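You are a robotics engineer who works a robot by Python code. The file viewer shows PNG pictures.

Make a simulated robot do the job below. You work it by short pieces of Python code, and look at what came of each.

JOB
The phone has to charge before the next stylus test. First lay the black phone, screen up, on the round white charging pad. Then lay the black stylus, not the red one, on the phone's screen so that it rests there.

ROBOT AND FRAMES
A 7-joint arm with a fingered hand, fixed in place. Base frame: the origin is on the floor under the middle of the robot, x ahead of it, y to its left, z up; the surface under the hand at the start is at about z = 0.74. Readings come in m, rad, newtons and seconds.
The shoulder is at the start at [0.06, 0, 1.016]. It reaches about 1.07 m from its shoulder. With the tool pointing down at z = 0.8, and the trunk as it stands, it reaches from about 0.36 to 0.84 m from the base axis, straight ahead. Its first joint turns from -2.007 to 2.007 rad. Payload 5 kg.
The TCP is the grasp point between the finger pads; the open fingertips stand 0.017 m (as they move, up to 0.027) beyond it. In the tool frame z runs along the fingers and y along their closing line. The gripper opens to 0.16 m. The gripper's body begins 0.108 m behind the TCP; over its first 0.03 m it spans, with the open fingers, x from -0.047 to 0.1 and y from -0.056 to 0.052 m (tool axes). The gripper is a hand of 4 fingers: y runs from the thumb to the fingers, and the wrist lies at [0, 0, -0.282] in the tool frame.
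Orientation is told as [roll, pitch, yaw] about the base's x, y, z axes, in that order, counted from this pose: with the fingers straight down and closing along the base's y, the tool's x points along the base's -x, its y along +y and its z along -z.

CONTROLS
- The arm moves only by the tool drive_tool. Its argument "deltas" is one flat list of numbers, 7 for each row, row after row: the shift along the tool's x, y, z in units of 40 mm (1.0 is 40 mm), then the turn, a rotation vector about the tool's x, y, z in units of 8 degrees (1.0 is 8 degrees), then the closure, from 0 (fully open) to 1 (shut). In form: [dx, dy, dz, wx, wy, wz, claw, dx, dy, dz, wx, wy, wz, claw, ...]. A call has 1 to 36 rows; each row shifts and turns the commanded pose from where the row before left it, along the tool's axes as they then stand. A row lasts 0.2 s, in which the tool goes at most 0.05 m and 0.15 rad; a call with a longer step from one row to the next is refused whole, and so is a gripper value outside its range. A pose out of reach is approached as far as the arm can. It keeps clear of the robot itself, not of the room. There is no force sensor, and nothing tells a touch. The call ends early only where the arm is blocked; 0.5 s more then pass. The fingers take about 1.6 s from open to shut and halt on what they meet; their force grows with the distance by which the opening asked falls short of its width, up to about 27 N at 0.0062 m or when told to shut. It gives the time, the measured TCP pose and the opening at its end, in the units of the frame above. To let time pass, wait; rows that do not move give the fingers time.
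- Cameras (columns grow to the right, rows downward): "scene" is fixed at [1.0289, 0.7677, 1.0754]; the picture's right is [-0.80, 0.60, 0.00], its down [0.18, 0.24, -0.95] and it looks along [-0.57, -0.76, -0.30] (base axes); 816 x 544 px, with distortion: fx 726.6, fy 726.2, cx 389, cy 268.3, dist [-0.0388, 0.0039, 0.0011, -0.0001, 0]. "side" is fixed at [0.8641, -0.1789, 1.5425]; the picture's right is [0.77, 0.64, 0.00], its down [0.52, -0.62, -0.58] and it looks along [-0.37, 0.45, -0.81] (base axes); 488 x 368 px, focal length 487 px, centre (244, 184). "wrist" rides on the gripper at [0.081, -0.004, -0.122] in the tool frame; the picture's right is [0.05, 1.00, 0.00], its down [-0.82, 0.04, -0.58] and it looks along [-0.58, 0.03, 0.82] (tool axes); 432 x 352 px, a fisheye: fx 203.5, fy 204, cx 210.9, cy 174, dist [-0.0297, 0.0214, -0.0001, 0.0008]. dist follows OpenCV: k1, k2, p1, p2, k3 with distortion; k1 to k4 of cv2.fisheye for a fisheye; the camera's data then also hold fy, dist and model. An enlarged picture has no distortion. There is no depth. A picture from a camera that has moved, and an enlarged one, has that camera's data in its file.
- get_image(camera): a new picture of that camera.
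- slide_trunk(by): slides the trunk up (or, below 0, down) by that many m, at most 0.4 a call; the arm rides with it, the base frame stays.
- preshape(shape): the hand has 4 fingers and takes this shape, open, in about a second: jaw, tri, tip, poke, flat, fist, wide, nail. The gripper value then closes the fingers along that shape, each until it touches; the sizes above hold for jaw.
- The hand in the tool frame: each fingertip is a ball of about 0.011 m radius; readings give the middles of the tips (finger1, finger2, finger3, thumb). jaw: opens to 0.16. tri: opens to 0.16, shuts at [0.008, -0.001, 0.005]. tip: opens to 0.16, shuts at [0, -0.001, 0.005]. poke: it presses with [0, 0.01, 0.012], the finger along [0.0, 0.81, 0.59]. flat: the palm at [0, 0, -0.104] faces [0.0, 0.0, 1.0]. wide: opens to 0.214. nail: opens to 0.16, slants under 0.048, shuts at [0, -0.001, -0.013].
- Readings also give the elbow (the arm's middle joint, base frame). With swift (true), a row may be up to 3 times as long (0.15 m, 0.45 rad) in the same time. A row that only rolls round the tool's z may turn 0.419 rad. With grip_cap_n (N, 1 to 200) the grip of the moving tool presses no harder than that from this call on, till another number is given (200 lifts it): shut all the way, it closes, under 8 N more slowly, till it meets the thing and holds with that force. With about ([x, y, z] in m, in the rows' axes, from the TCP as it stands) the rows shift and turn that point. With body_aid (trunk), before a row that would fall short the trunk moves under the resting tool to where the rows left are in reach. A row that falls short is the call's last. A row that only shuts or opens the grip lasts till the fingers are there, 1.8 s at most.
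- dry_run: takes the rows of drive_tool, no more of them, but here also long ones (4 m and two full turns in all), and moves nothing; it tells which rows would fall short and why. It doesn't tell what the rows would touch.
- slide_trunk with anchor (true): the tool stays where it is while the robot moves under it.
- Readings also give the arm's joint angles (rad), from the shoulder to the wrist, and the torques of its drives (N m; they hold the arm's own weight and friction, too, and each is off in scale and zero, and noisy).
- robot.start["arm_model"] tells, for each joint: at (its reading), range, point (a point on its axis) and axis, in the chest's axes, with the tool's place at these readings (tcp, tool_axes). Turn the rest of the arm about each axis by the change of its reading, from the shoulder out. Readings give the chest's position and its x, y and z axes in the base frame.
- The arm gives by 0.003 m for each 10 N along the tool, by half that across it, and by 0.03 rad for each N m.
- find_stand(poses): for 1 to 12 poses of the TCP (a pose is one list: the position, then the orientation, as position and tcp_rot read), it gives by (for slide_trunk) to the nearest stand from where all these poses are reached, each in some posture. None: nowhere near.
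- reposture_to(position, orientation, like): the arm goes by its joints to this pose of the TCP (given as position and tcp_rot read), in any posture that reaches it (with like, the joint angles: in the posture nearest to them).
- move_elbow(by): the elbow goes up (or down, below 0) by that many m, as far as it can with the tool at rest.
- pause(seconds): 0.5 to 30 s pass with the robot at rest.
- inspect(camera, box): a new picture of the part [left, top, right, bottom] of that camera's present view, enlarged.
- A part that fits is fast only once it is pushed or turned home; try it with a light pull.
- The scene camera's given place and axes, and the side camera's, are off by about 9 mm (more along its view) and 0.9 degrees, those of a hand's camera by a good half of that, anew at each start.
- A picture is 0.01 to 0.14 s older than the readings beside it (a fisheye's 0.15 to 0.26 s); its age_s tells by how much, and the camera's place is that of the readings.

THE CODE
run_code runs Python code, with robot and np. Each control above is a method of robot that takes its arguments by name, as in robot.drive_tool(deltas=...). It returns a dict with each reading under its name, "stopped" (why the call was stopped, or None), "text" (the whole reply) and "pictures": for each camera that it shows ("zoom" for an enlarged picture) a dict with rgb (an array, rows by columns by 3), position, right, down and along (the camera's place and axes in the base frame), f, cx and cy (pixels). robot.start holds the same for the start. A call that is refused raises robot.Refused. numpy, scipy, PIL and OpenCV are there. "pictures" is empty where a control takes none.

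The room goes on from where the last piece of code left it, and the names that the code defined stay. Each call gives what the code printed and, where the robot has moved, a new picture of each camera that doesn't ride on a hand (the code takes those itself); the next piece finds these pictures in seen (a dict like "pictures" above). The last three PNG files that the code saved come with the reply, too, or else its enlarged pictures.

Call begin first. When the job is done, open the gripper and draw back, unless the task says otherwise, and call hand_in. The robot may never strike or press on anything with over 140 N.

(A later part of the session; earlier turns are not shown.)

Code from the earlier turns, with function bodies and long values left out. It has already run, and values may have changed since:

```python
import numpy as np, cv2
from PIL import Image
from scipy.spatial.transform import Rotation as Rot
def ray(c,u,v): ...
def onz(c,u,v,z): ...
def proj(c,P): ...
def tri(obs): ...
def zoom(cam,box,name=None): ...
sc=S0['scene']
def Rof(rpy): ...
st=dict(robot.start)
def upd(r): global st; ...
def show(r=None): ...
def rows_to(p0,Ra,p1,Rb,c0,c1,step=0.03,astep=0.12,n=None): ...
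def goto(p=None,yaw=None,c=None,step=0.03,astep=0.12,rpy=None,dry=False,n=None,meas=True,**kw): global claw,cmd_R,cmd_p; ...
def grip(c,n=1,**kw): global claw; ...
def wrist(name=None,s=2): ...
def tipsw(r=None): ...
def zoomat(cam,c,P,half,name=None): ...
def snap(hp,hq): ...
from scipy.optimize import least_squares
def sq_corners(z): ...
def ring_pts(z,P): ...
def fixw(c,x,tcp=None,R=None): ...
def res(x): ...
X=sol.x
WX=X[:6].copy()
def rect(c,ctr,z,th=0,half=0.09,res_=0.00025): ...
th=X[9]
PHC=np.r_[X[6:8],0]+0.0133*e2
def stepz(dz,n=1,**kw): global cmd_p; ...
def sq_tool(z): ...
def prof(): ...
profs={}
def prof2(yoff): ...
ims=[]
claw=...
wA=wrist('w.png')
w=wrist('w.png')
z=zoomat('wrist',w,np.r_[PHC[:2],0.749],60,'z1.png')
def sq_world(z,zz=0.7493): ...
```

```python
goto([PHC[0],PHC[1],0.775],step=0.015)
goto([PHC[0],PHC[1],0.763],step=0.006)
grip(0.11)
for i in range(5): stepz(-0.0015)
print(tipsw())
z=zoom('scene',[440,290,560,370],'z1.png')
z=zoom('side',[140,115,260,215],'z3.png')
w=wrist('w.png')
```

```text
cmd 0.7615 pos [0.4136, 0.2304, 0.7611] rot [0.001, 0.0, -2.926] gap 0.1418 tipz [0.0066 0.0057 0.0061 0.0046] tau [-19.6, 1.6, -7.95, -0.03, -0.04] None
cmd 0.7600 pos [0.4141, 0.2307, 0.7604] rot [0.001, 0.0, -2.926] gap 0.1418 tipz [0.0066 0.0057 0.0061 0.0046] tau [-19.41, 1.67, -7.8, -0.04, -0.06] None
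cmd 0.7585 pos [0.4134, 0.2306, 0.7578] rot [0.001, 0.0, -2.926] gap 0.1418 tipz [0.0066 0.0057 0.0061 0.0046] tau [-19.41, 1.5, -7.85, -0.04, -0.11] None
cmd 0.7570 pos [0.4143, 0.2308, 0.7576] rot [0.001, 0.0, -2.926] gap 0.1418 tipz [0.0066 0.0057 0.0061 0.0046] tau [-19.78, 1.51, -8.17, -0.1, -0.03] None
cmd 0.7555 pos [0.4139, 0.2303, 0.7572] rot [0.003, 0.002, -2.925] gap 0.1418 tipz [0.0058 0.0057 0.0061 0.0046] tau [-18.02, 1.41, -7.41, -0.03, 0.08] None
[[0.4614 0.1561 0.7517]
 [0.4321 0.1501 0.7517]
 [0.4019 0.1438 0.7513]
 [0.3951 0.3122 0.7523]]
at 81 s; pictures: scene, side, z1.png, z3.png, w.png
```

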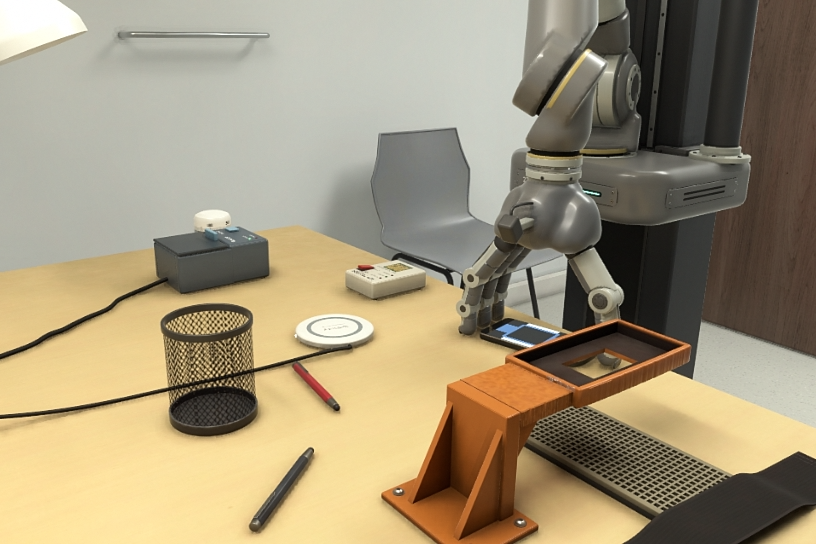

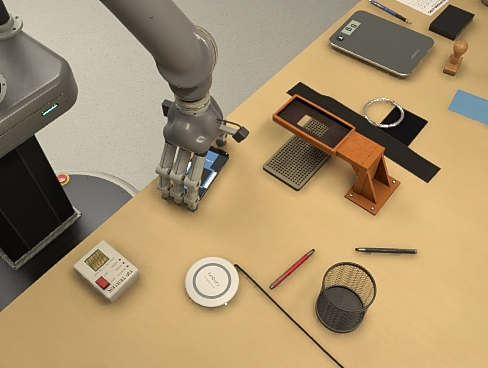

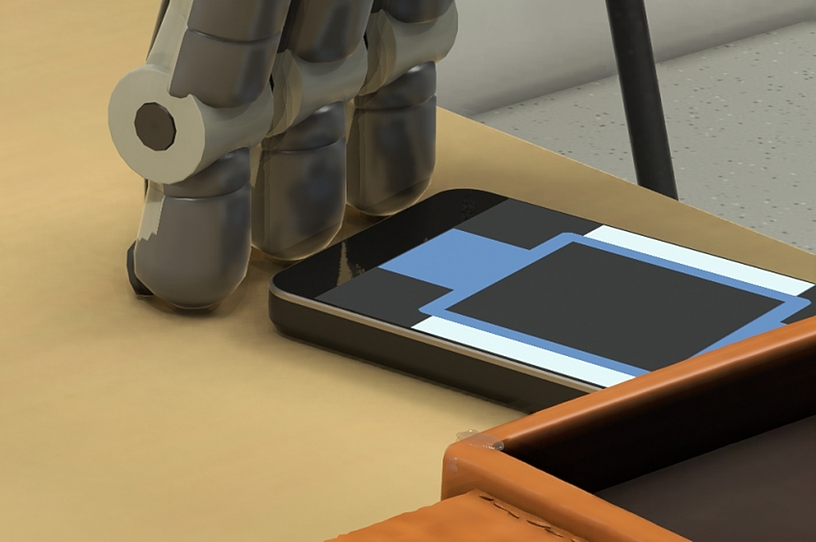

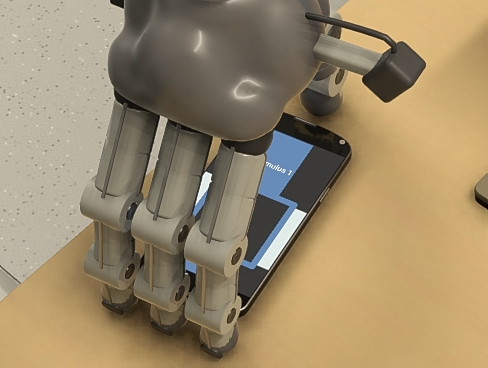

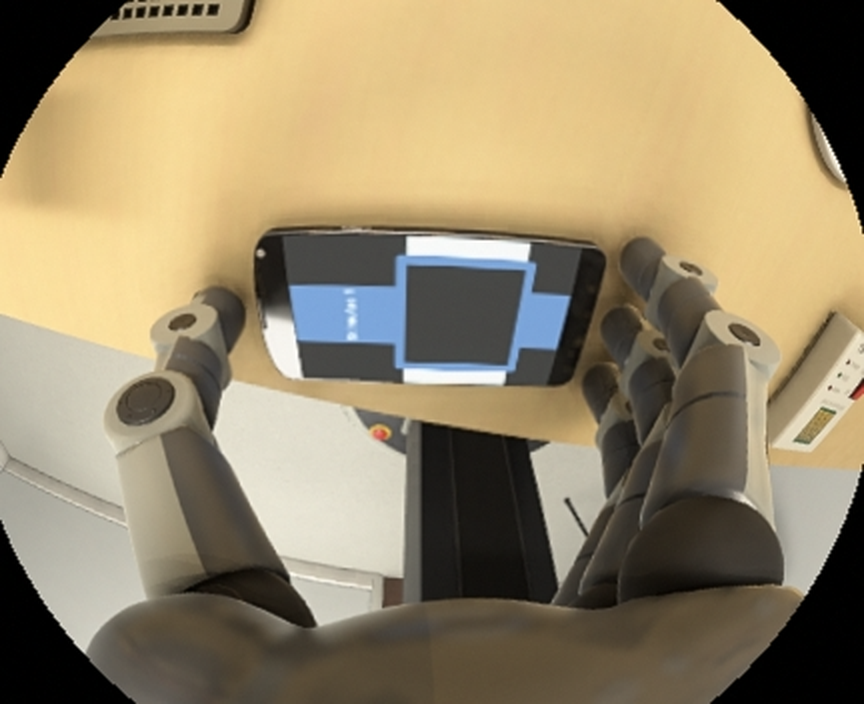

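```python
r=grip(0.16,grip_cap_n=10); print(r['finger_gap'])
r=grip(0.25,grip_cap_n=10); r=grip(0.25,n=3); show(); print(tipsw())
box=[120,100,320,210]
z=zoom('wrist',box); print(sq_tool(z)[0])
for i in range(3):
    stepz(0.002,n=2)
    z=zoom('wrist',box,'z2.png'); print(sq_tool(z)[0])
    if st['finger_gap']<0.124: break
z=zoom('scene',[440,290,560,370],'z1.png')
z=zoom('side',[140,115,260,215],'z3.png')
```

```text
0.1373
t 82.8 pos [0.4132, 0.2304, 0.757] rot [0.003, 0.002, -2.925] gap 0.1315 stop None
  tips [[0.0302, 0.0756, 0.0071], [-0.0001, 0.0755, 0.0074], [-0.03, 0.0764, 0.0065], [-0.0003, -0.0751, 0.0058]]
  q [-0.354, 0.412, 0.251, 2.203, -0.36, 0.635, 1.946] tau [-0.51, -16.9, 1.55, -6.37, 0.07, 0.02, -0.04] elbow [0.2339, 0.0727, 1.355]
[[0.459  0.163  0.7502]
 [0.4293 0.1566 0.7498]
 [0.4003 0.1493 0.7507]
 [0.3968 0.3037 0.751 ]]
[ 0.0007  0.0158  0.009   0.0013 -0.0089  0.0006]
cmd 0.7575 pos [0.4125, 0.2303, 0.757] rot [0.003, 0.002, -2.925] gap 0.1314 tipz [0.0065 0.0074 0.0075 0.0058] tau [-18.66, 1.77, -7.95, 0.11, 0.09] None
[ 0.0009  0.0162  0.0088  0.0001 -0.0072 -0.0003]
cmd 0.7595 pos [0.4139, 0.2307, 0.7598] rot [0.001, 0.0, -2.926] gap 0.1315 tipz [0.0065 0.0074 0.0075 0.0058] tau [-19.6, 1.84, -8.59, 0.03, 0.0] None
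[-0.0007  0.015   0.0087 -0.0071 -0.0077 -0.0045]
cmd 0.7615 pos [0.4137, 0.2304, 0.7616] rot [0.001, 0.002, -2.926] gap 0.131 tipz [0.0065 0.0074 0.0075 0.0058] tau [-19.68, 1.99, -8.58, 0.0, 0.05] None
[ 0.0002  0.0138  0.0092  0.004  -0.0097 -0.0007]
at 85 s; pictures: scene, side, z2.png, z1.png, z3.png
```

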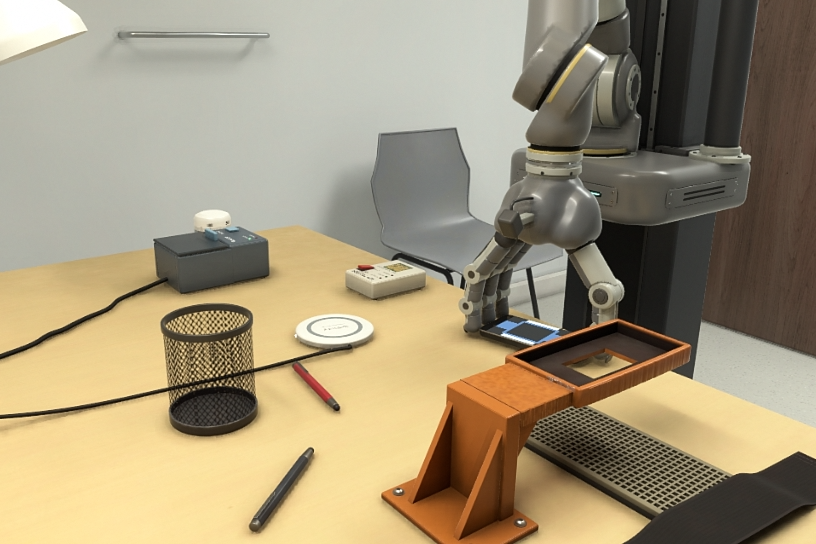

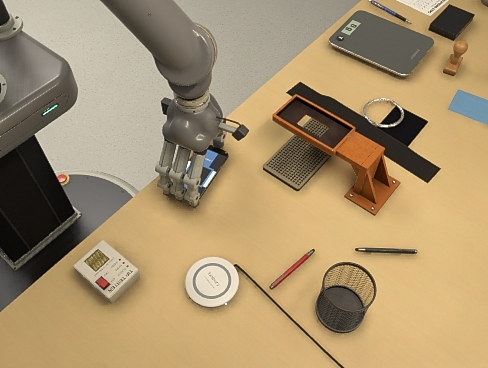

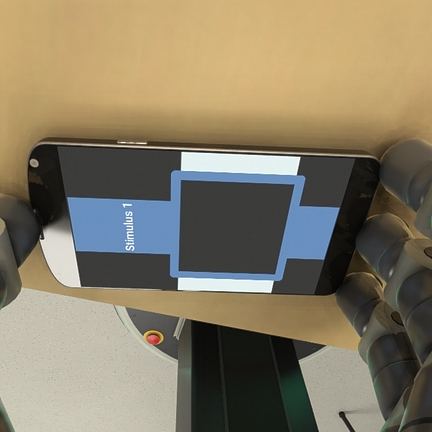

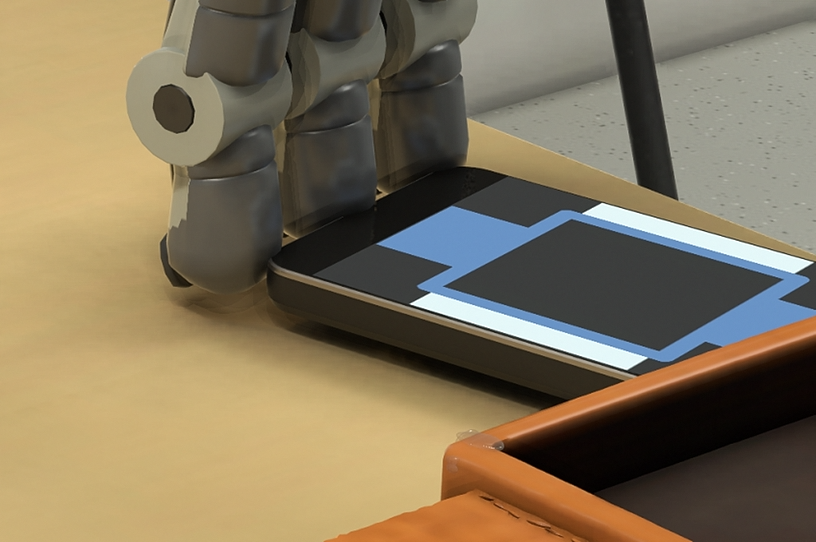

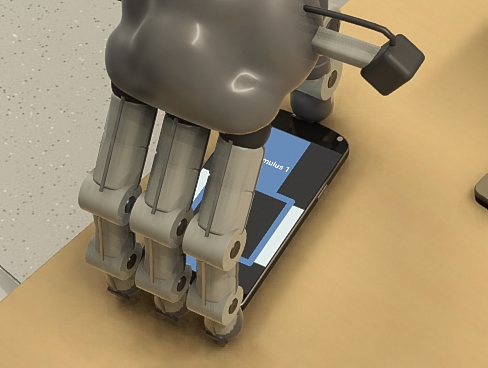

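```python
upd(robot.pause(seconds=3)); z=zoom('wrist',box); s=sq_tool(z); print(st['finger_gap'],s[0],s[1].ravel())
upd(robot.pause(seconds=3)); z=zoom('wrist',box); s2=sq_tool(z); print(st['finger_gap'],s2[0],s2[1].ravel())
if s2[0][2]<0.0105 and st['finger_gap']>0.129:
    cmd_R=Rof([0.001,0.001,-2.926]); cmd_p=np.array([0.4138,0.2303,0.7615])
    goto([0.45,0.195,0.768],step=0.005,meas=False)
    goto([0.50,0.15,0.780],step=0.006,meas=False)
    z=zoom('wrist',box); print(st['finger_gap'],sq_tool(z)[0]); show()
    w=wrist('w.png'); zz=zoomat('wrist',w,[0.593,0.064,0.751],50,'z2.png')
    B=fixw(zz,WX); rp=ring_pts(zz,np.array([0.593,0.064,0.751])); Wr=np.array([onz(B,*p,.7508) for p in rp])
    print(least_squares(lambda x:np.linalg.norm(Wr[:,:2]-x[:2],axis=1)-x[2],[.59,.06,.028]).x)
    z=zoom('scene',[280,260,520,380],'z1.png')
```

```text
0.131 [-0.0001  0.014   0.0084  0.0031 -0.009  -0.0007] [180.3593 179.1713 294.4524 183.6554 274.8981 274.3521 177.4758 270.8887]
0.131 [-0.0001  0.014   0.0085  0.0041 -0.0089 -0.0004] [180.4384 179.1884 294.4458 183.686  274.9101 274.2964 177.4801 270.8942]
0.1206 [-0.0585 -0.0607  0.0316 -0.0026 -0.0059  0.0351]
t 96.6 pos [0.5006, 0.1514, 0.7801] rot [0.001, 0.0, -2.925] gap 0.1206 stop None
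  tips [[0.0305, 0.0713, 0.0067], [-0.0002, 0.0699, 0.0077], [-0.0303, 0.0711, 0.007], [-0.0001, -0.0735, 0.0039]]
  q [-0.141, 0.438, 0.218, 2.065, -0.351, 0.763, 1.618] tau [-0.82, -21.17, 1.44, -9.12, -0.1, 0.0, 0.03] elbow [0.2587, 0.0351, 1.3506]
[0.5944 0.0638 0.028 ]
at 97 s; pictures: scene, side, w.png, z2.png, z1.png
```

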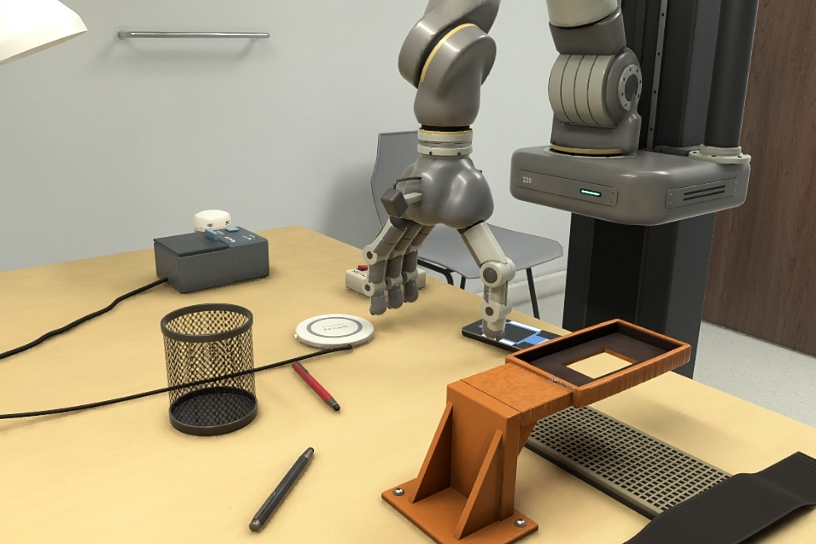

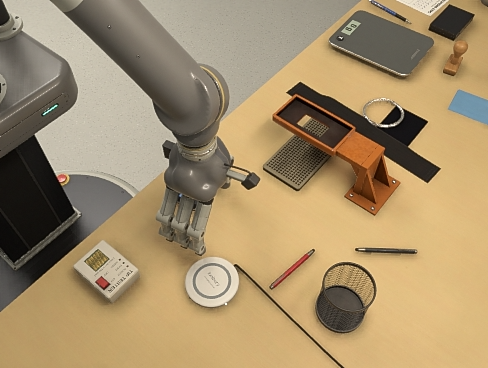

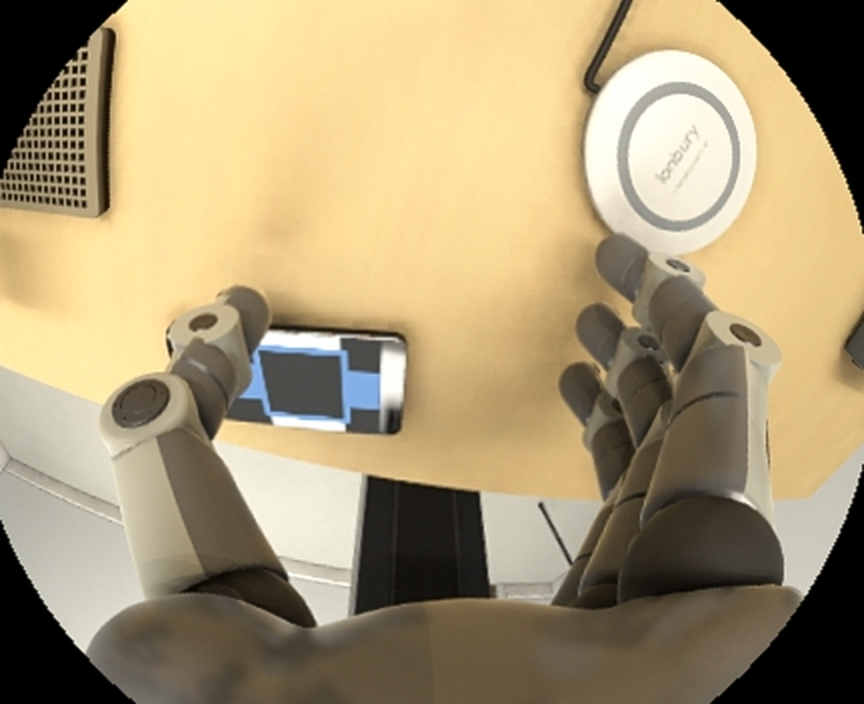

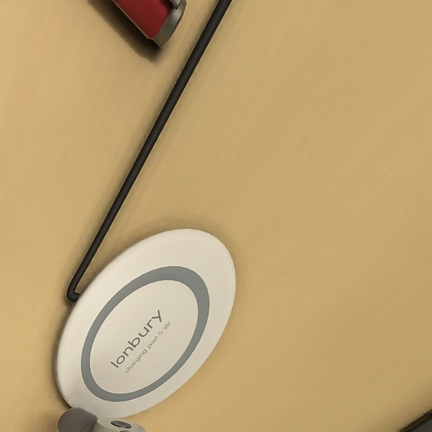

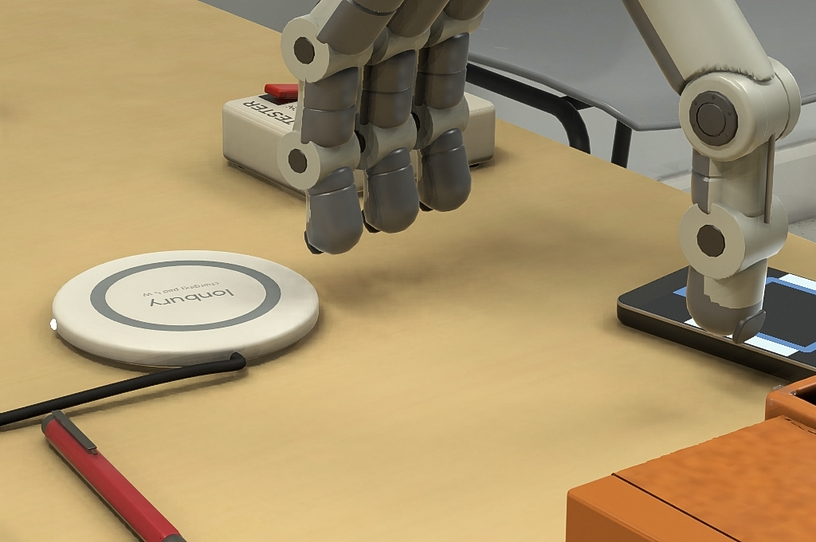

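```python
goto([0.50,0.15,0.82],c=0.05)
goto([0.43,0.21,0.83],yaw=-166,c=0.05); upd(robot.pause(seconds=0.6))
w=wrist('w.png'); z=zoomat('wrist',w,[0.427,0.21,0.749],75,'z1.png')
m,ang,h=sq_world(z); print(m,ang,h)
A=fixw(z,WX)
Image.fromarray(rect(A,[0.40,0.21],0.740,0,half=0.10)).save('a.png')
```

```text
[0.43   0.1997 0.7493] 10.431493791140149 0.021550947843906022
at 99 s; pictures: scene, side, w.png, z1.png, a.png
```

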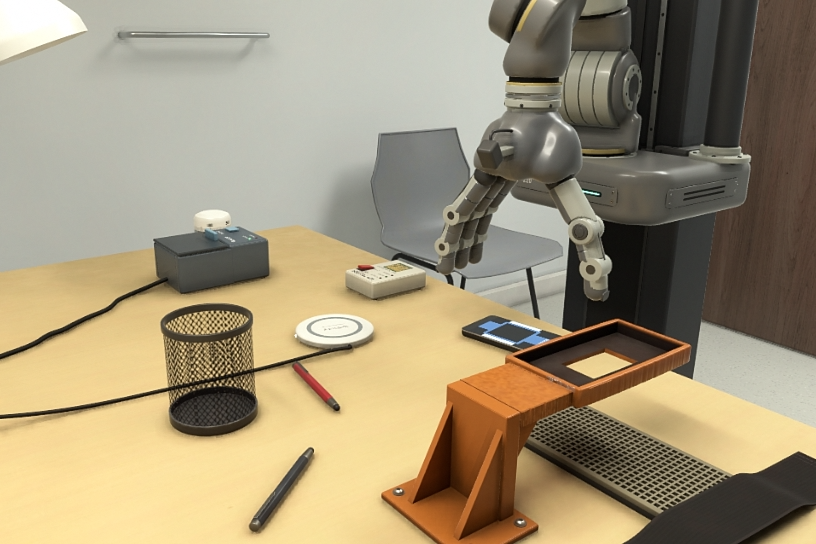

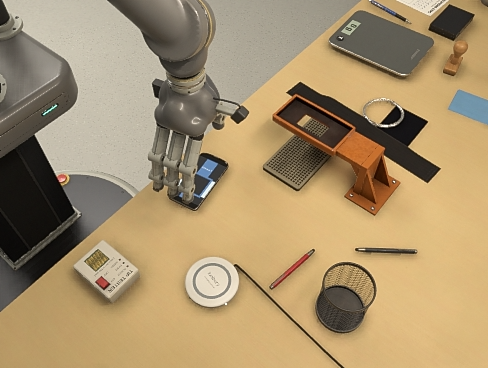

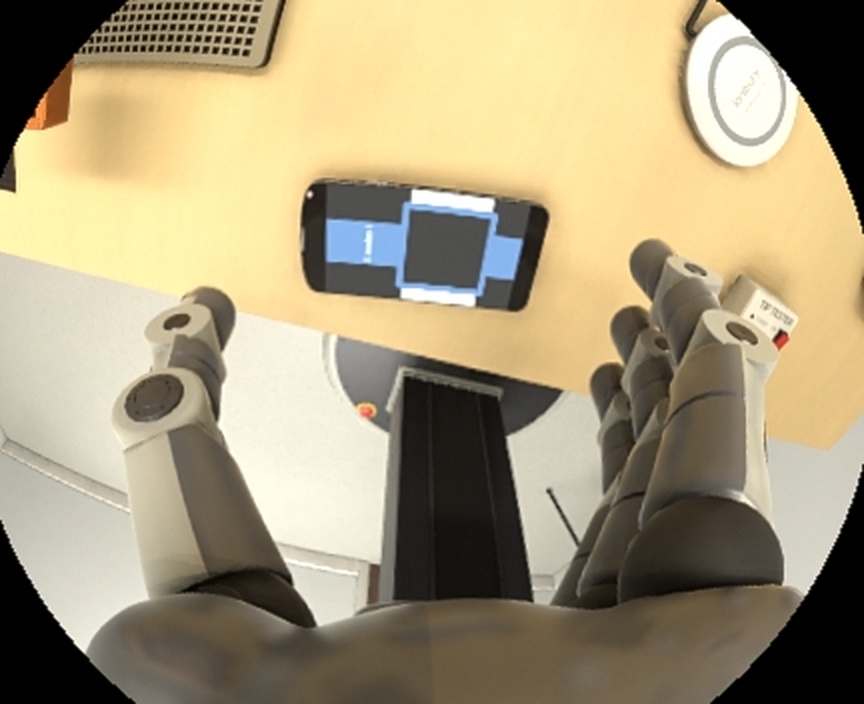

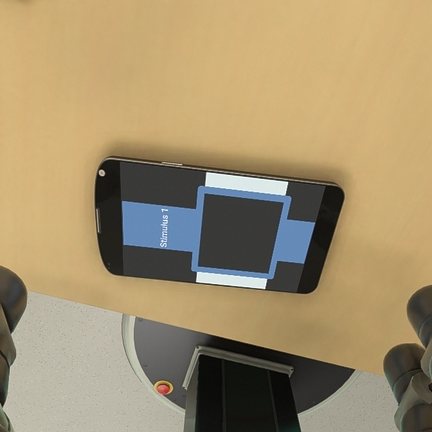

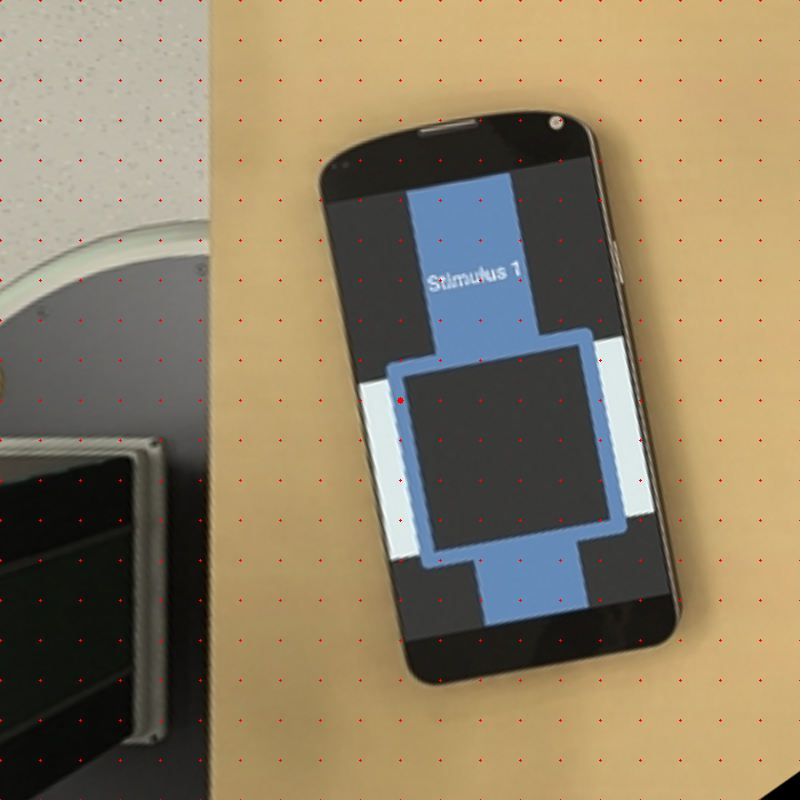

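```python
def phone_center(m,ang):
    a=np.radians(ang); return m+0.0133*np.array([-np.sin(a),np.cos(a),0])
C=phone_center(m,ang); print(C)
goto([C[0],C[1],0.78],yaw=ang-180,step=0.015)
goto([C[0],C[1],0.763],step=0.006)
grip(0.11)
goto([C[0],C[1],0.7575],step=0.002,meas=False); show()
r=grip(0.16,grip_cap_n=6); r=grip(0.23,grip_cap_n=6); r=grip(0.23,n=3); show()
z=zoom('wrist',box); print(sq_tool(z)[0])
goto([(C[0]+0.4035)/2,(C[1]+0.20)/2,0.7575],yaw=(ang+60)/2-180,astep=0.035,step=0.004,meas=False); show()
z=zoom('wrist',box,'z1.png'); print(sq_tool(z)[0])
```

```text
[0.4276 0.2127 0.7493]
t 103.7 pos [0.427, 0.2121, 0.7575] rot [-0.002, 0.004, -2.955] gap 0.1413 stop None
  tips [[0.0294, 0.0821, 0.0066], [-0.0005, 0.0814, 0.0072], [-0.0296, 0.0807, 0.007], [-0.0005, -0.0832, 0.0035]]
  q [-0.288, 0.415, 0.264, 2.201, -0.365, 0.632, 1.927] tau [-0.66, -19.49, 1.52, -7.66, -0.05, -0.09, 0.0] elbow [0.2366, 0.0629, 1.3562]
t 106.7 pos [0.4269, 0.2119, 0.7577] rot [-0.003, 0.004, -2.955] gap 0.1295 stop None
  tips [[0.03, 0.075, 0.0073], [-0.0006, 0.0748, 0.0057], [-0.0303, 0.0745, 0.0062], [-0.0001, -0.0752, 0.0052]]
  q [-0.286, 0.414, 0.265, 2.201, -0.363, 0.632, 1.927] tau [-0.61, -19.61, 2.02, -7.74, 0.1, -0.15, -0.02] elbow [0.2366, 0.0629, 1.3562]
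[-0.0003  0.0127  0.0097 -0.008  -0.0093  0.0077]
t 109.7 pos [0.4167, 0.2054, 0.7585] rot [-0.005, 0.002, -2.53] gap 0.1295 stop None
  tips [[0.0297, 0.0737, 0.0074], [0.0002, 0.0749, 0.0075], [-0.0303, 0.0742, 0.0073], [-0.0001, -0.0752, 0.0052]]
  q [-0.195, 0.401, 0.36, 2.239, -0.421, 0.623, 1.553] tau [-0.59, -18.79, 2.08, -7.32, -0.11, 0.24, -0.09] elbow [0.2387, 0.0481, 1.3582]
[-0.0017  0.0138  0.0096 -0.0019 -0.0074  0.0136]
at 110 s; pictures: scene, side, z1.png
```

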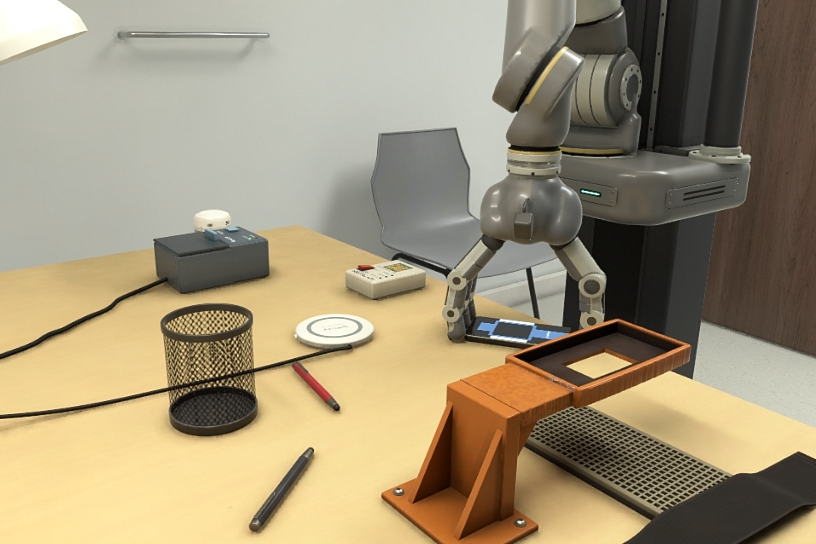

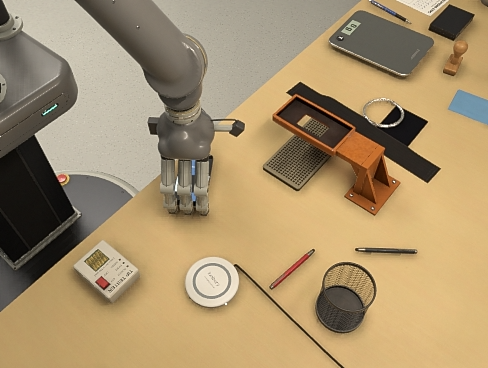

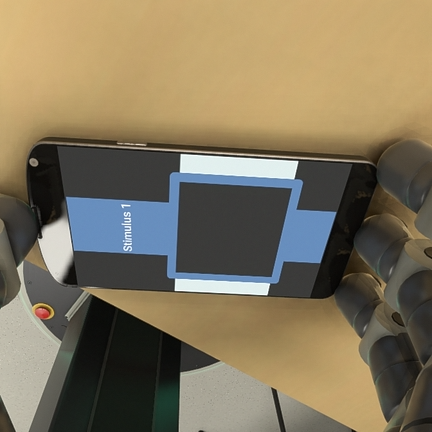

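```python
goto([0.4035,0.20,0.7572],yaw=60-180,astep=0.035,step=0.004,meas=False); show()
z=zoom('wrist',box); print(sq_tool(z)[0])
grip(0.11); upd(robot.pause(seconds=0.5)); show()
z=zoom('wrist',box,'z1.png'); print(sq_tool(z)[0]); m,ang,h=sq_world(z); C=phone_center(m,ang); print(C,ang,h); print(tipsw())
z=zoom('side',[130,125,250,225],'z3.png')
z=zoom('scene',[430,285,610,385],'z2.png')
```

```text
t 112.7 pos [0.4043, 0.2014, 0.7584] rot [-0.005, 0.002, -2.095] gap 0.1294 stop None
  tips [[0.0297, 0.0737, 0.0074], [0.0002, 0.0749, 0.0075], [-0.0303, 0.0742, 0.0073], [-0.0001, -0.0752, 0.0052]]
  q [-0.11, 0.394, 0.452, 2.274, -0.483, 0.618, 1.183] tau [-0.03, -16.95, 2.37, -6.32, -0.13, -0.04, -0.2] elbow [0.2374, 0.0373, 1.3567]
[-0.0015  0.0147  0.0097 -0.0081 -0.0086  0.0191]
t 114.5 pos [0.4049, 0.1999, 0.7569] rot [-0.004, 0.003, -2.093] gap 0.1434 stop None
  tips [[0.0298, 0.0828, 0.0059], [-0.0004, 0.0827, 0.0076], [-0.0301, 0.0815, 0.0066], [0.0004, -0.0828, 0.0051]]
  q [-0.112, 0.396, 0.452, 2.276, -0.487, 0.613, 1.185] tau [-0.55, -18.0, 2.55, -7.57, 0.05, -0.06, -0.02] elbow [0.2361, 0.0361, 1.3604]
[-0.0013  0.0135  0.0088 -0.0066 -0.0098  0.0202]
[0.423  0.2042 0.7493] -31.10062540715577 0.02138399322175408
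[[0.4915 0.1845 0.7508]
 [0.4764 0.1583 0.749 ]
 [0.4605 0.1332 0.7499]
 [0.3333 0.2416 0.7521]]
at 115 s; pictures: scene, side, z1.png, z3.png, z2.png
```

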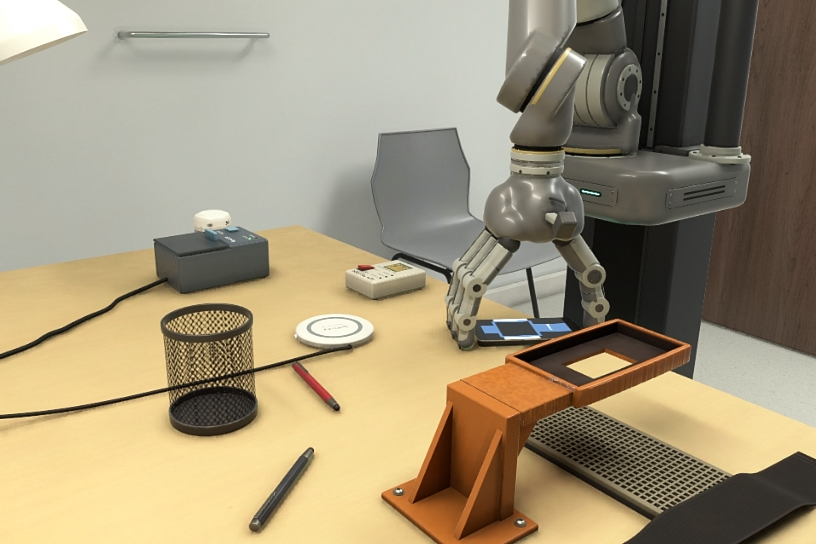

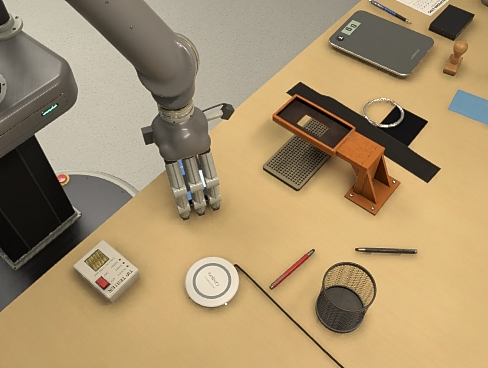

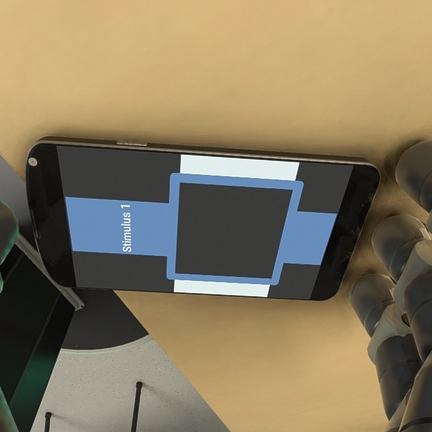

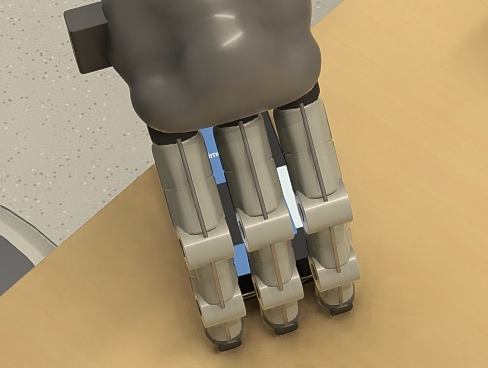

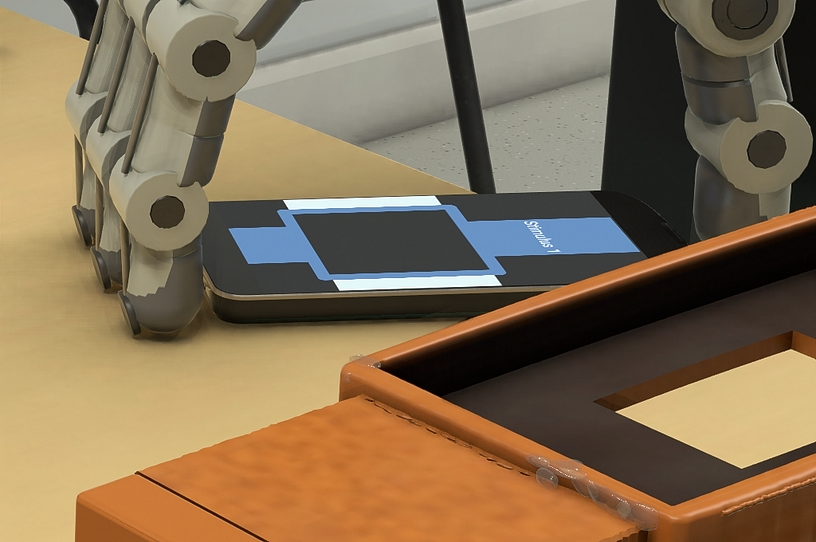

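```python
d8=np.radians(8)
r=upd(robot.drive_tool(deltas=[-0.001/0.04,0,-0.001/0.04,0,0,0.018/d8,claw]))
r=upd(robot.drive_tool(deltas=[0,0,0,-0.058/4/d8,0,0,claw]*4,about=[0,0.0765,0.0165])); show(); print(tipsw())
for i in range(3): stepz(-0.001)
print(tipsw())
z=zoom('wrist',[105,100,325,210],'z1.png'); print(sq_tool(z)[0])
z=zoom('scene',[430,285,640,385],'z2.png')
```

```text
t 116.1 pos [0.4036, 0.2005, 0.7545] rot [0.059, 0.005, -2.11] gap 0.143 stop None
  tips [[0.0298, 0.0828, 0.0059], [-0.0004, 0.082, 0.0072], [-0.0301, 0.0815, 0.0066], [0.0004, -0.0828, 0.0051]]
  q [-0.206, 0.379, 0.389, 2.306, -0.557, 0.567, 1.328] tau [-0.65, -18.26, 1.74, -7.15, -0.12, -0.02, -0.02] elbow [0.2322, 0.0531, 1.3633]
[[0.4901 0.1835 0.7536]
 [0.474  0.1579 0.7521]
 [0.4583 0.1327 0.7526]
 [0.3332 0.2432 0.7445]]
cmd 0.7562 pos [0.4038, 0.201, 0.7529] rot [0.059, 0.004, -2.11] gap 0.143 tipz [0.0059 0.0072 0.0066 0.0051] tau [-17.84, 2.05, -7.65, -0.08, -0.12] None
cmd 0.7552 pos [0.4023, 0.1994, 0.7527] rot [0.059, 0.004, -2.11] gap 0.143 tipz [0.0059 0.0072 0.0066 0.0051] tau [-18.05, 1.85, -6.98, -0.11, -0.11] None
cmd 0.7542 pos [0.4041, 0.2008, 0.7523] rot [0.059, 0.003, -2.11] gap 0.143 tipz [0.0059 0.0072 0.0066 0.0051] tau [-17.9, 1.92, -7.1, -0.11, -0.22] None
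[[0.4906 0.1838 0.7514]
 [0.4745 0.1582 0.7499]
 [0.4588 0.133  0.7504]
 [0.3337 0.2435 0.7423]]
[-0.0006  0.0155  0.0049  0.0602 -0.0062  0.0074]
at 118 s; pictures: scene, side, z1.png, z2.png
```

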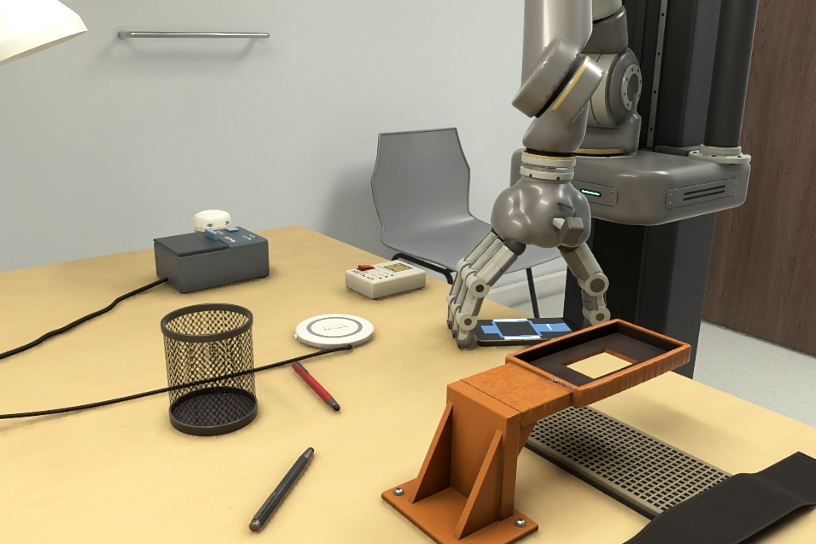

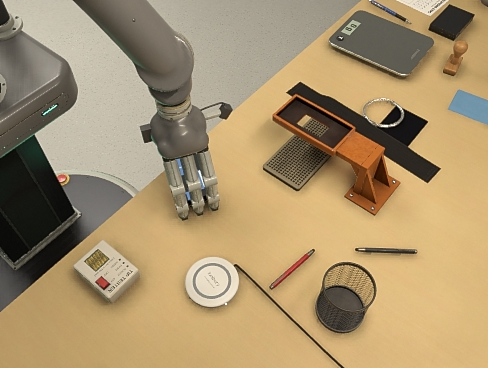

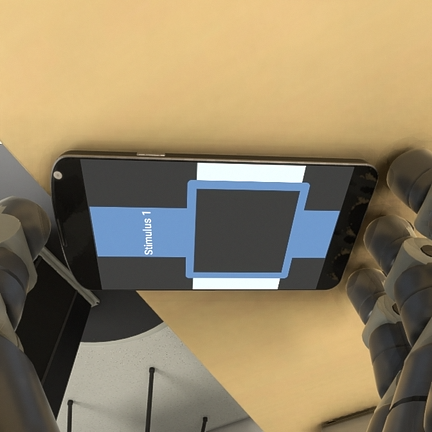

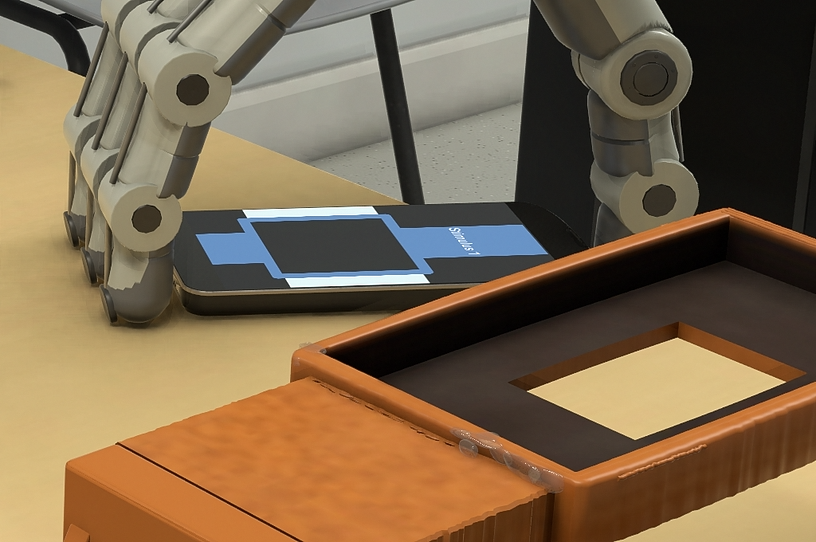

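```python
r=upd(robot.drive_tool(deltas=[0,0,0.001/0.04,0.007/d8,0,0,claw],about=[0,0.0765,0.0165]))
r=grip(0.16,grip_cap_n=12); r=grip(0.25,grip_cap_n=12); r=grip(0.25,n=3); show(); print(tipsw())
box=[105,100,325,210]
def chk(name=None):
    z=zoom('wrist',box,name); s=sq_tool(z); print('gap',st['finger_gap'],'sq',s[0],'px',np.round(s[1].ravel(),1)); return s[0]
chk()
def shift(d,n=1,rv=(0,0,0),**kw):
    global cmd_p
    R=Rof(st['tcp_rot']); d=np.array(d,float)
    rows=rows_to(np.zeros(3),R,d,Rot.from_rotvec(rv).as_matrix()@R,claw,claw,n=n)
    r=upd(robot.drive_tool(deltas=[float(x) for row in rows for x in row],**kw)); cmd_p=cmd_p+d
    print('pos',r['position'],'rot',r['tcp_rot'],'tau',r['joint torques'][1:6],r['stopped']); return r
cmd_p=np.array(st['position'])
shift([0,0,0.003],n=3); chk()
shift([0,0,0.002],n=2); chk()
if st['finger_gap']>0.127:
    shift([0.02,-0.008,0],n=6); chk('z1.png')
z=zoom('scene',[410,285,620,385],'z2.png')
```

```text
t 121.0 pos [0.4039, 0.2, 0.7523] rot [0.063, 0.005, -2.108] gap 0.1312 stop None
  tips [[0.0301, 0.0755, 0.0058], [-0.0007, 0.0773, 0.0068], [-0.0304, 0.0761, 0.0064], [0.0001, -0.0747, 0.0048]]
  q [-0.22, 0.382, 0.377, 2.307, -0.571, 0.56, 1.346] tau [-0.61, -16.26, 2.27, -6.63, 0.3, -0.11, 0.06] elbow [0.232, 0.0566, 1.3611]
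[[0.4844 0.1871 0.7514]
 [0.4702 0.1597 0.7504]
 [0.4539 0.1348 0.7506]
 [0.3402 0.2381 0.7428]]
gap 0.1312 sq [-0.0004  0.0157  0.0032  0.0658 -0.0067  0.0032] px [196.7 190.6 301.2 191.9 281.9 274.  193.8 274. ]
pos [0.4023, 0.1999, 0.7539] rot [0.054, 0.003, -2.109] tau [-18.8, 2.33, -7.89, -0.05, -0.02] None
gap 0.1302 sq [-0.0007  0.0163  0.0043  0.067  -0.0061  0.0051] px [196.5 190.4 300.8 191.9 281.7 274.  193.3 274. ]
pos [0.4036, 0.2, 0.7556] rot [0.05, 0.005, -2.111] tau [-18.27, 2.25, -7.94, 0.0, -0.05] None
gap 0.1301 sq [ 0.0003  0.0158  0.0032  0.0614 -0.0054  0.0022] px [196.  190.3 300.4 191.9 281.5 274.  192.9 274. ]
pos [0.4198, 0.1934, 0.7563] rot [0.031, 0.003, -2.106] tau [-17.98, -0.17, -9.93, -1.02, -1.09] None
gap 0.1286 sq [ 0.001   0.0137  0.0034  0.0598  0.0093 -0.0017] px [189.7 190.3 294.3 191.6 276.4 273.  187.8 273. ]
at 124 s; pictures: scene, side, z1.png, z2.png
```

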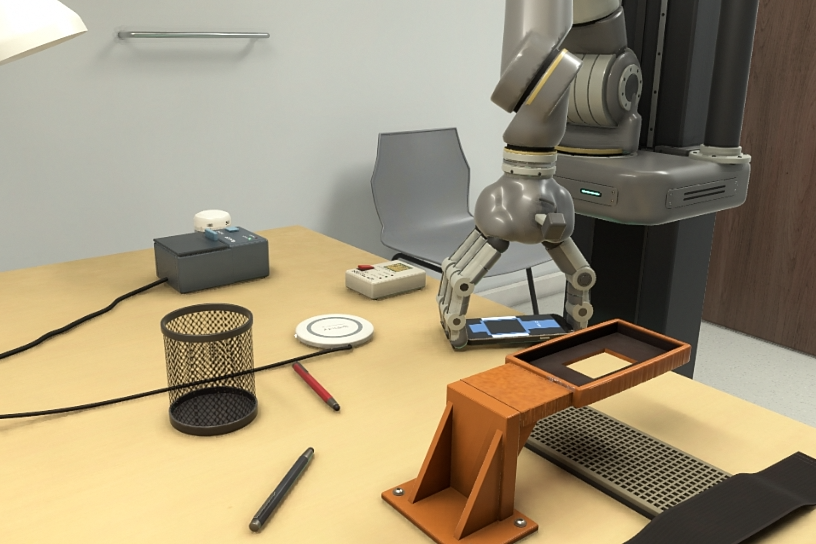

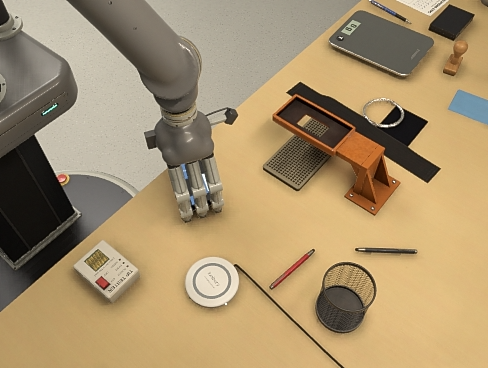

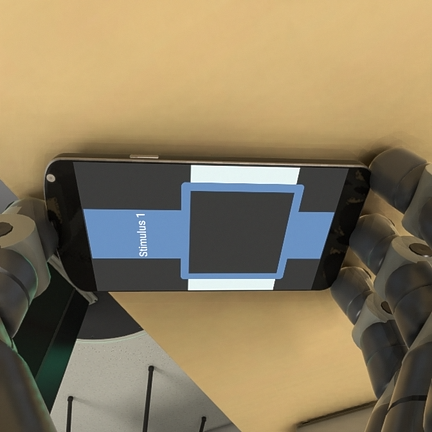

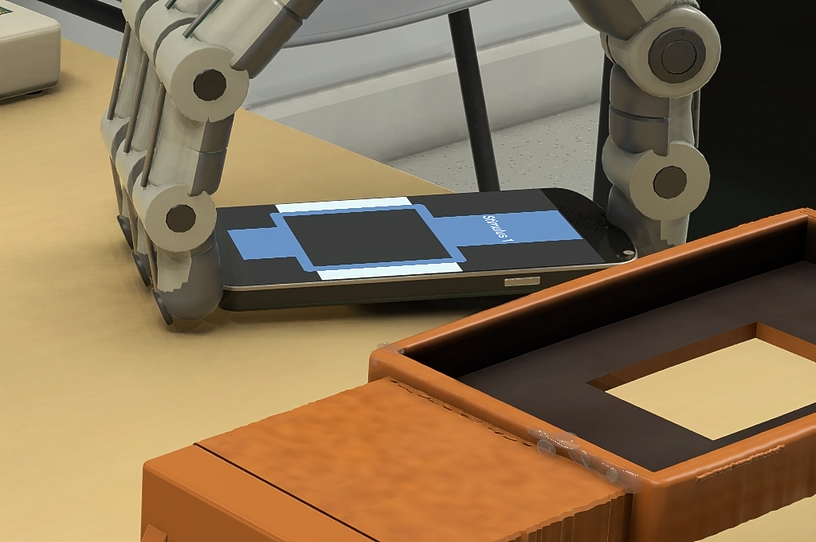

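```python
shift([-0.007,0.003,0.002],n=3); chk()
shift([0,0,0.008],n=5); chk('z1.png'); print(tipsw())
z=zoom('scene',[410,285,620,385],'z2.png')
```

```text
pos [0.4174, 0.1948, 0.7585] rot [0.044, 0.005, -2.112] tau [-17.87, 1.37, -6.83, -0.37, -0.07] None
gap 0.1272 sq [ 0.0008  0.0163  0.0031  0.0608 -0.0087  0.0037] px [194.7 190.6 299.8 192.7 280.9 275.  191.9 275. ]
pos [0.415, 0.1952, 0.7644] rot [0.053, 0.005, -2.111] tau [-18.3, 2.27, -8.37, -0.03, -0.05] None
gap 0.1269 sq [ 0.001   0.0138  0.0025  0.0564 -0.0062  0.0033] px [194.7 190.8 299.7 193.5 280.6 275.  192.2 275. ]
[[0.4952 0.1832 0.7622]
 [0.4794 0.1568 0.7622]
 [0.4642 0.1305 0.7625]
 [0.3506 0.2333 0.7555]]
at 126 s; pictures: scene, side, z1.png, z2.png
```

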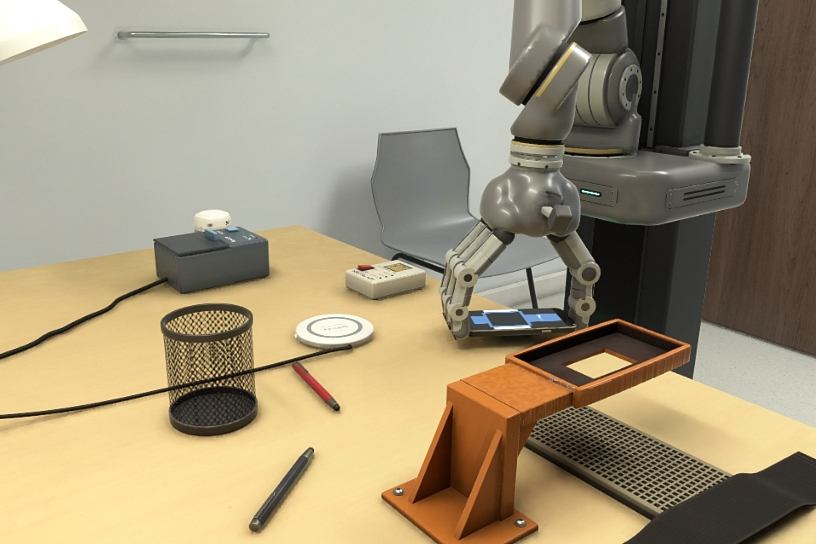

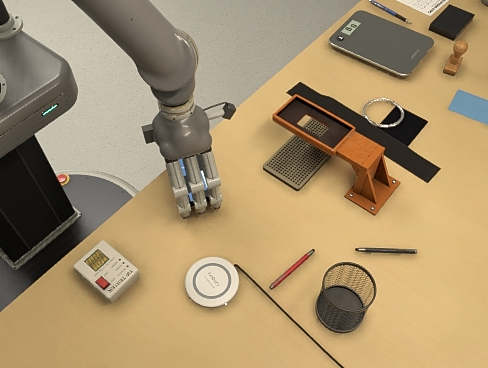

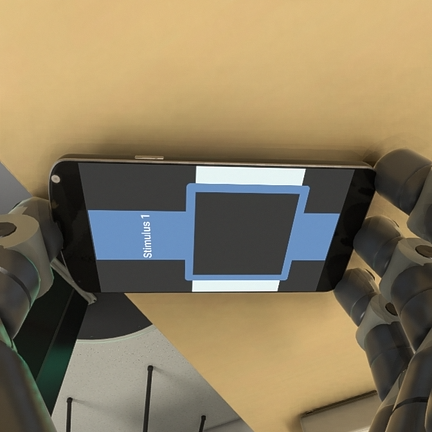

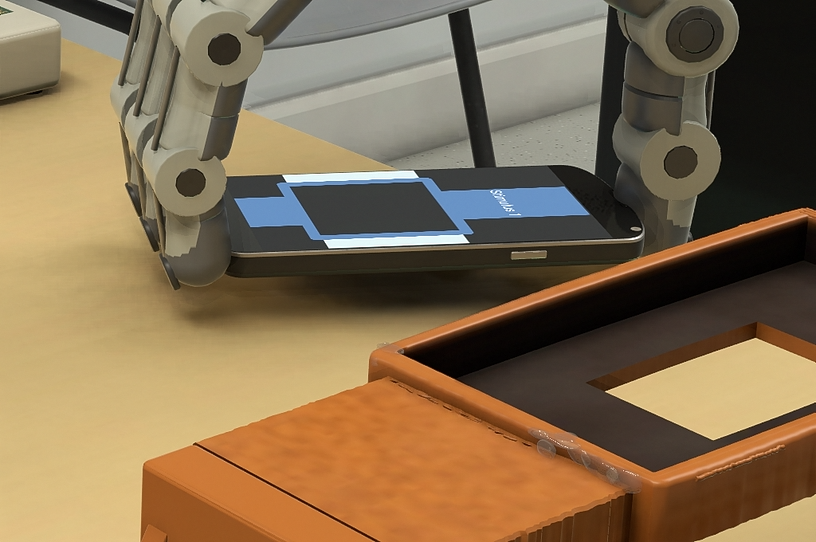

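```python
show()
g0=st['finger_gap']
shift([0.0,0,0.003],n=2)
for i in range(3):
    shift([0.02,-0.012,0],n=6); s=chk('z1.png')
    if st['finger_gap']<g0-0.001 or s[2]>0.0048: print('changing'); break
show(); print(tipsw())
z=zoom('scene',[340,275,560,385],'z2.png')
```

```text
t 126.4 pos [0.415, 0.1952, 0.7644] rot [0.053, 0.005, -2.111] gap 0.1269 stop None
  tips [[0.0309, 0.0747, 0.0063], [0.0002, 0.0747, 0.0062], [-0.0302, 0.0753, 0.0057], [-0.0005, -0.0752, 0.0049]]
  q [-0.166, 0.368, 0.401, 2.276, -0.531, 0.609, 1.248] tau [-0.09, -18.3, 2.27, -8.37, -0.03, -0.05, -0.04] elbow [0.2299, 0.0427, 1.3663]
pos [0.4166, 0.196, 0.7677] rot [0.053, 0.005, -2.112] tau [-17.96, 2.31, -8.57, -0.03, -0.04] None
pos [0.4368, 0.1837, 0.7665] rot [0.051, 0.003, -2.114] tau [-18.99, 2.56, -8.37, -0.03, -0.19] None
gap 0.1269 sq [ 0.0005  0.0152  0.001   0.0529 -0.0032 -0.0007] px [194.6 190.8 299.7 193.5 280.7 275.  192.3 275. ]
pos [0.4573, 0.1698, 0.7679] rot [0.051, 0.003, -2.114] tau [-19.71, 2.45, -8.49, -0.11, -0.17] None
gap 0.1269 sq [ 0.0016  0.0145  0.0026  0.0556 -0.003  -0.0009] px [195.1 190.9 300.1 193.5 281.1 275.  192.4 275. ]
pos [0.4775, 0.1579, 0.7681] rot [0.051, 0.001, -2.112] tau [-20.41, 2.93, -8.75, -0.06, -0.2] None
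gap 0.1269 sq [-0.0004  0.0144  0.0011  0.0598 -0.0006  0.0005] px [195.  190.8 300.3 193.3 281.1 275.  192.3 275. ]
t 131.7 pos [0.4775, 0.1579, 0.7681] rot [0.051, 0.001, -2.112] gap 0.1269 stop None
  tips [[0.0309, 0.0747, 0.0063], [-0.0005, 0.0758, 0.0064], [-0.0302, 0.0753, 0.0057], [-0.0005, -0.0752, 0.0049]]
  q [-0.023, 0.433, 0.41, 2.161, -0.555, 0.674, 1.082] tau [-0.49, -20.41, 2.93, -8.75, -0.06, -0.2, -0.01] elbow [0.2544, 0.0199, 1.3511]
[[0.5576 0.1458 0.7656]
 [0.5424 0.1183 0.7656]
 [0.5266 0.0931 0.7662]
 [0.4131 0.196  0.7594]]
at 132 s; pictures: scene, side, z1.png, z2.png
```

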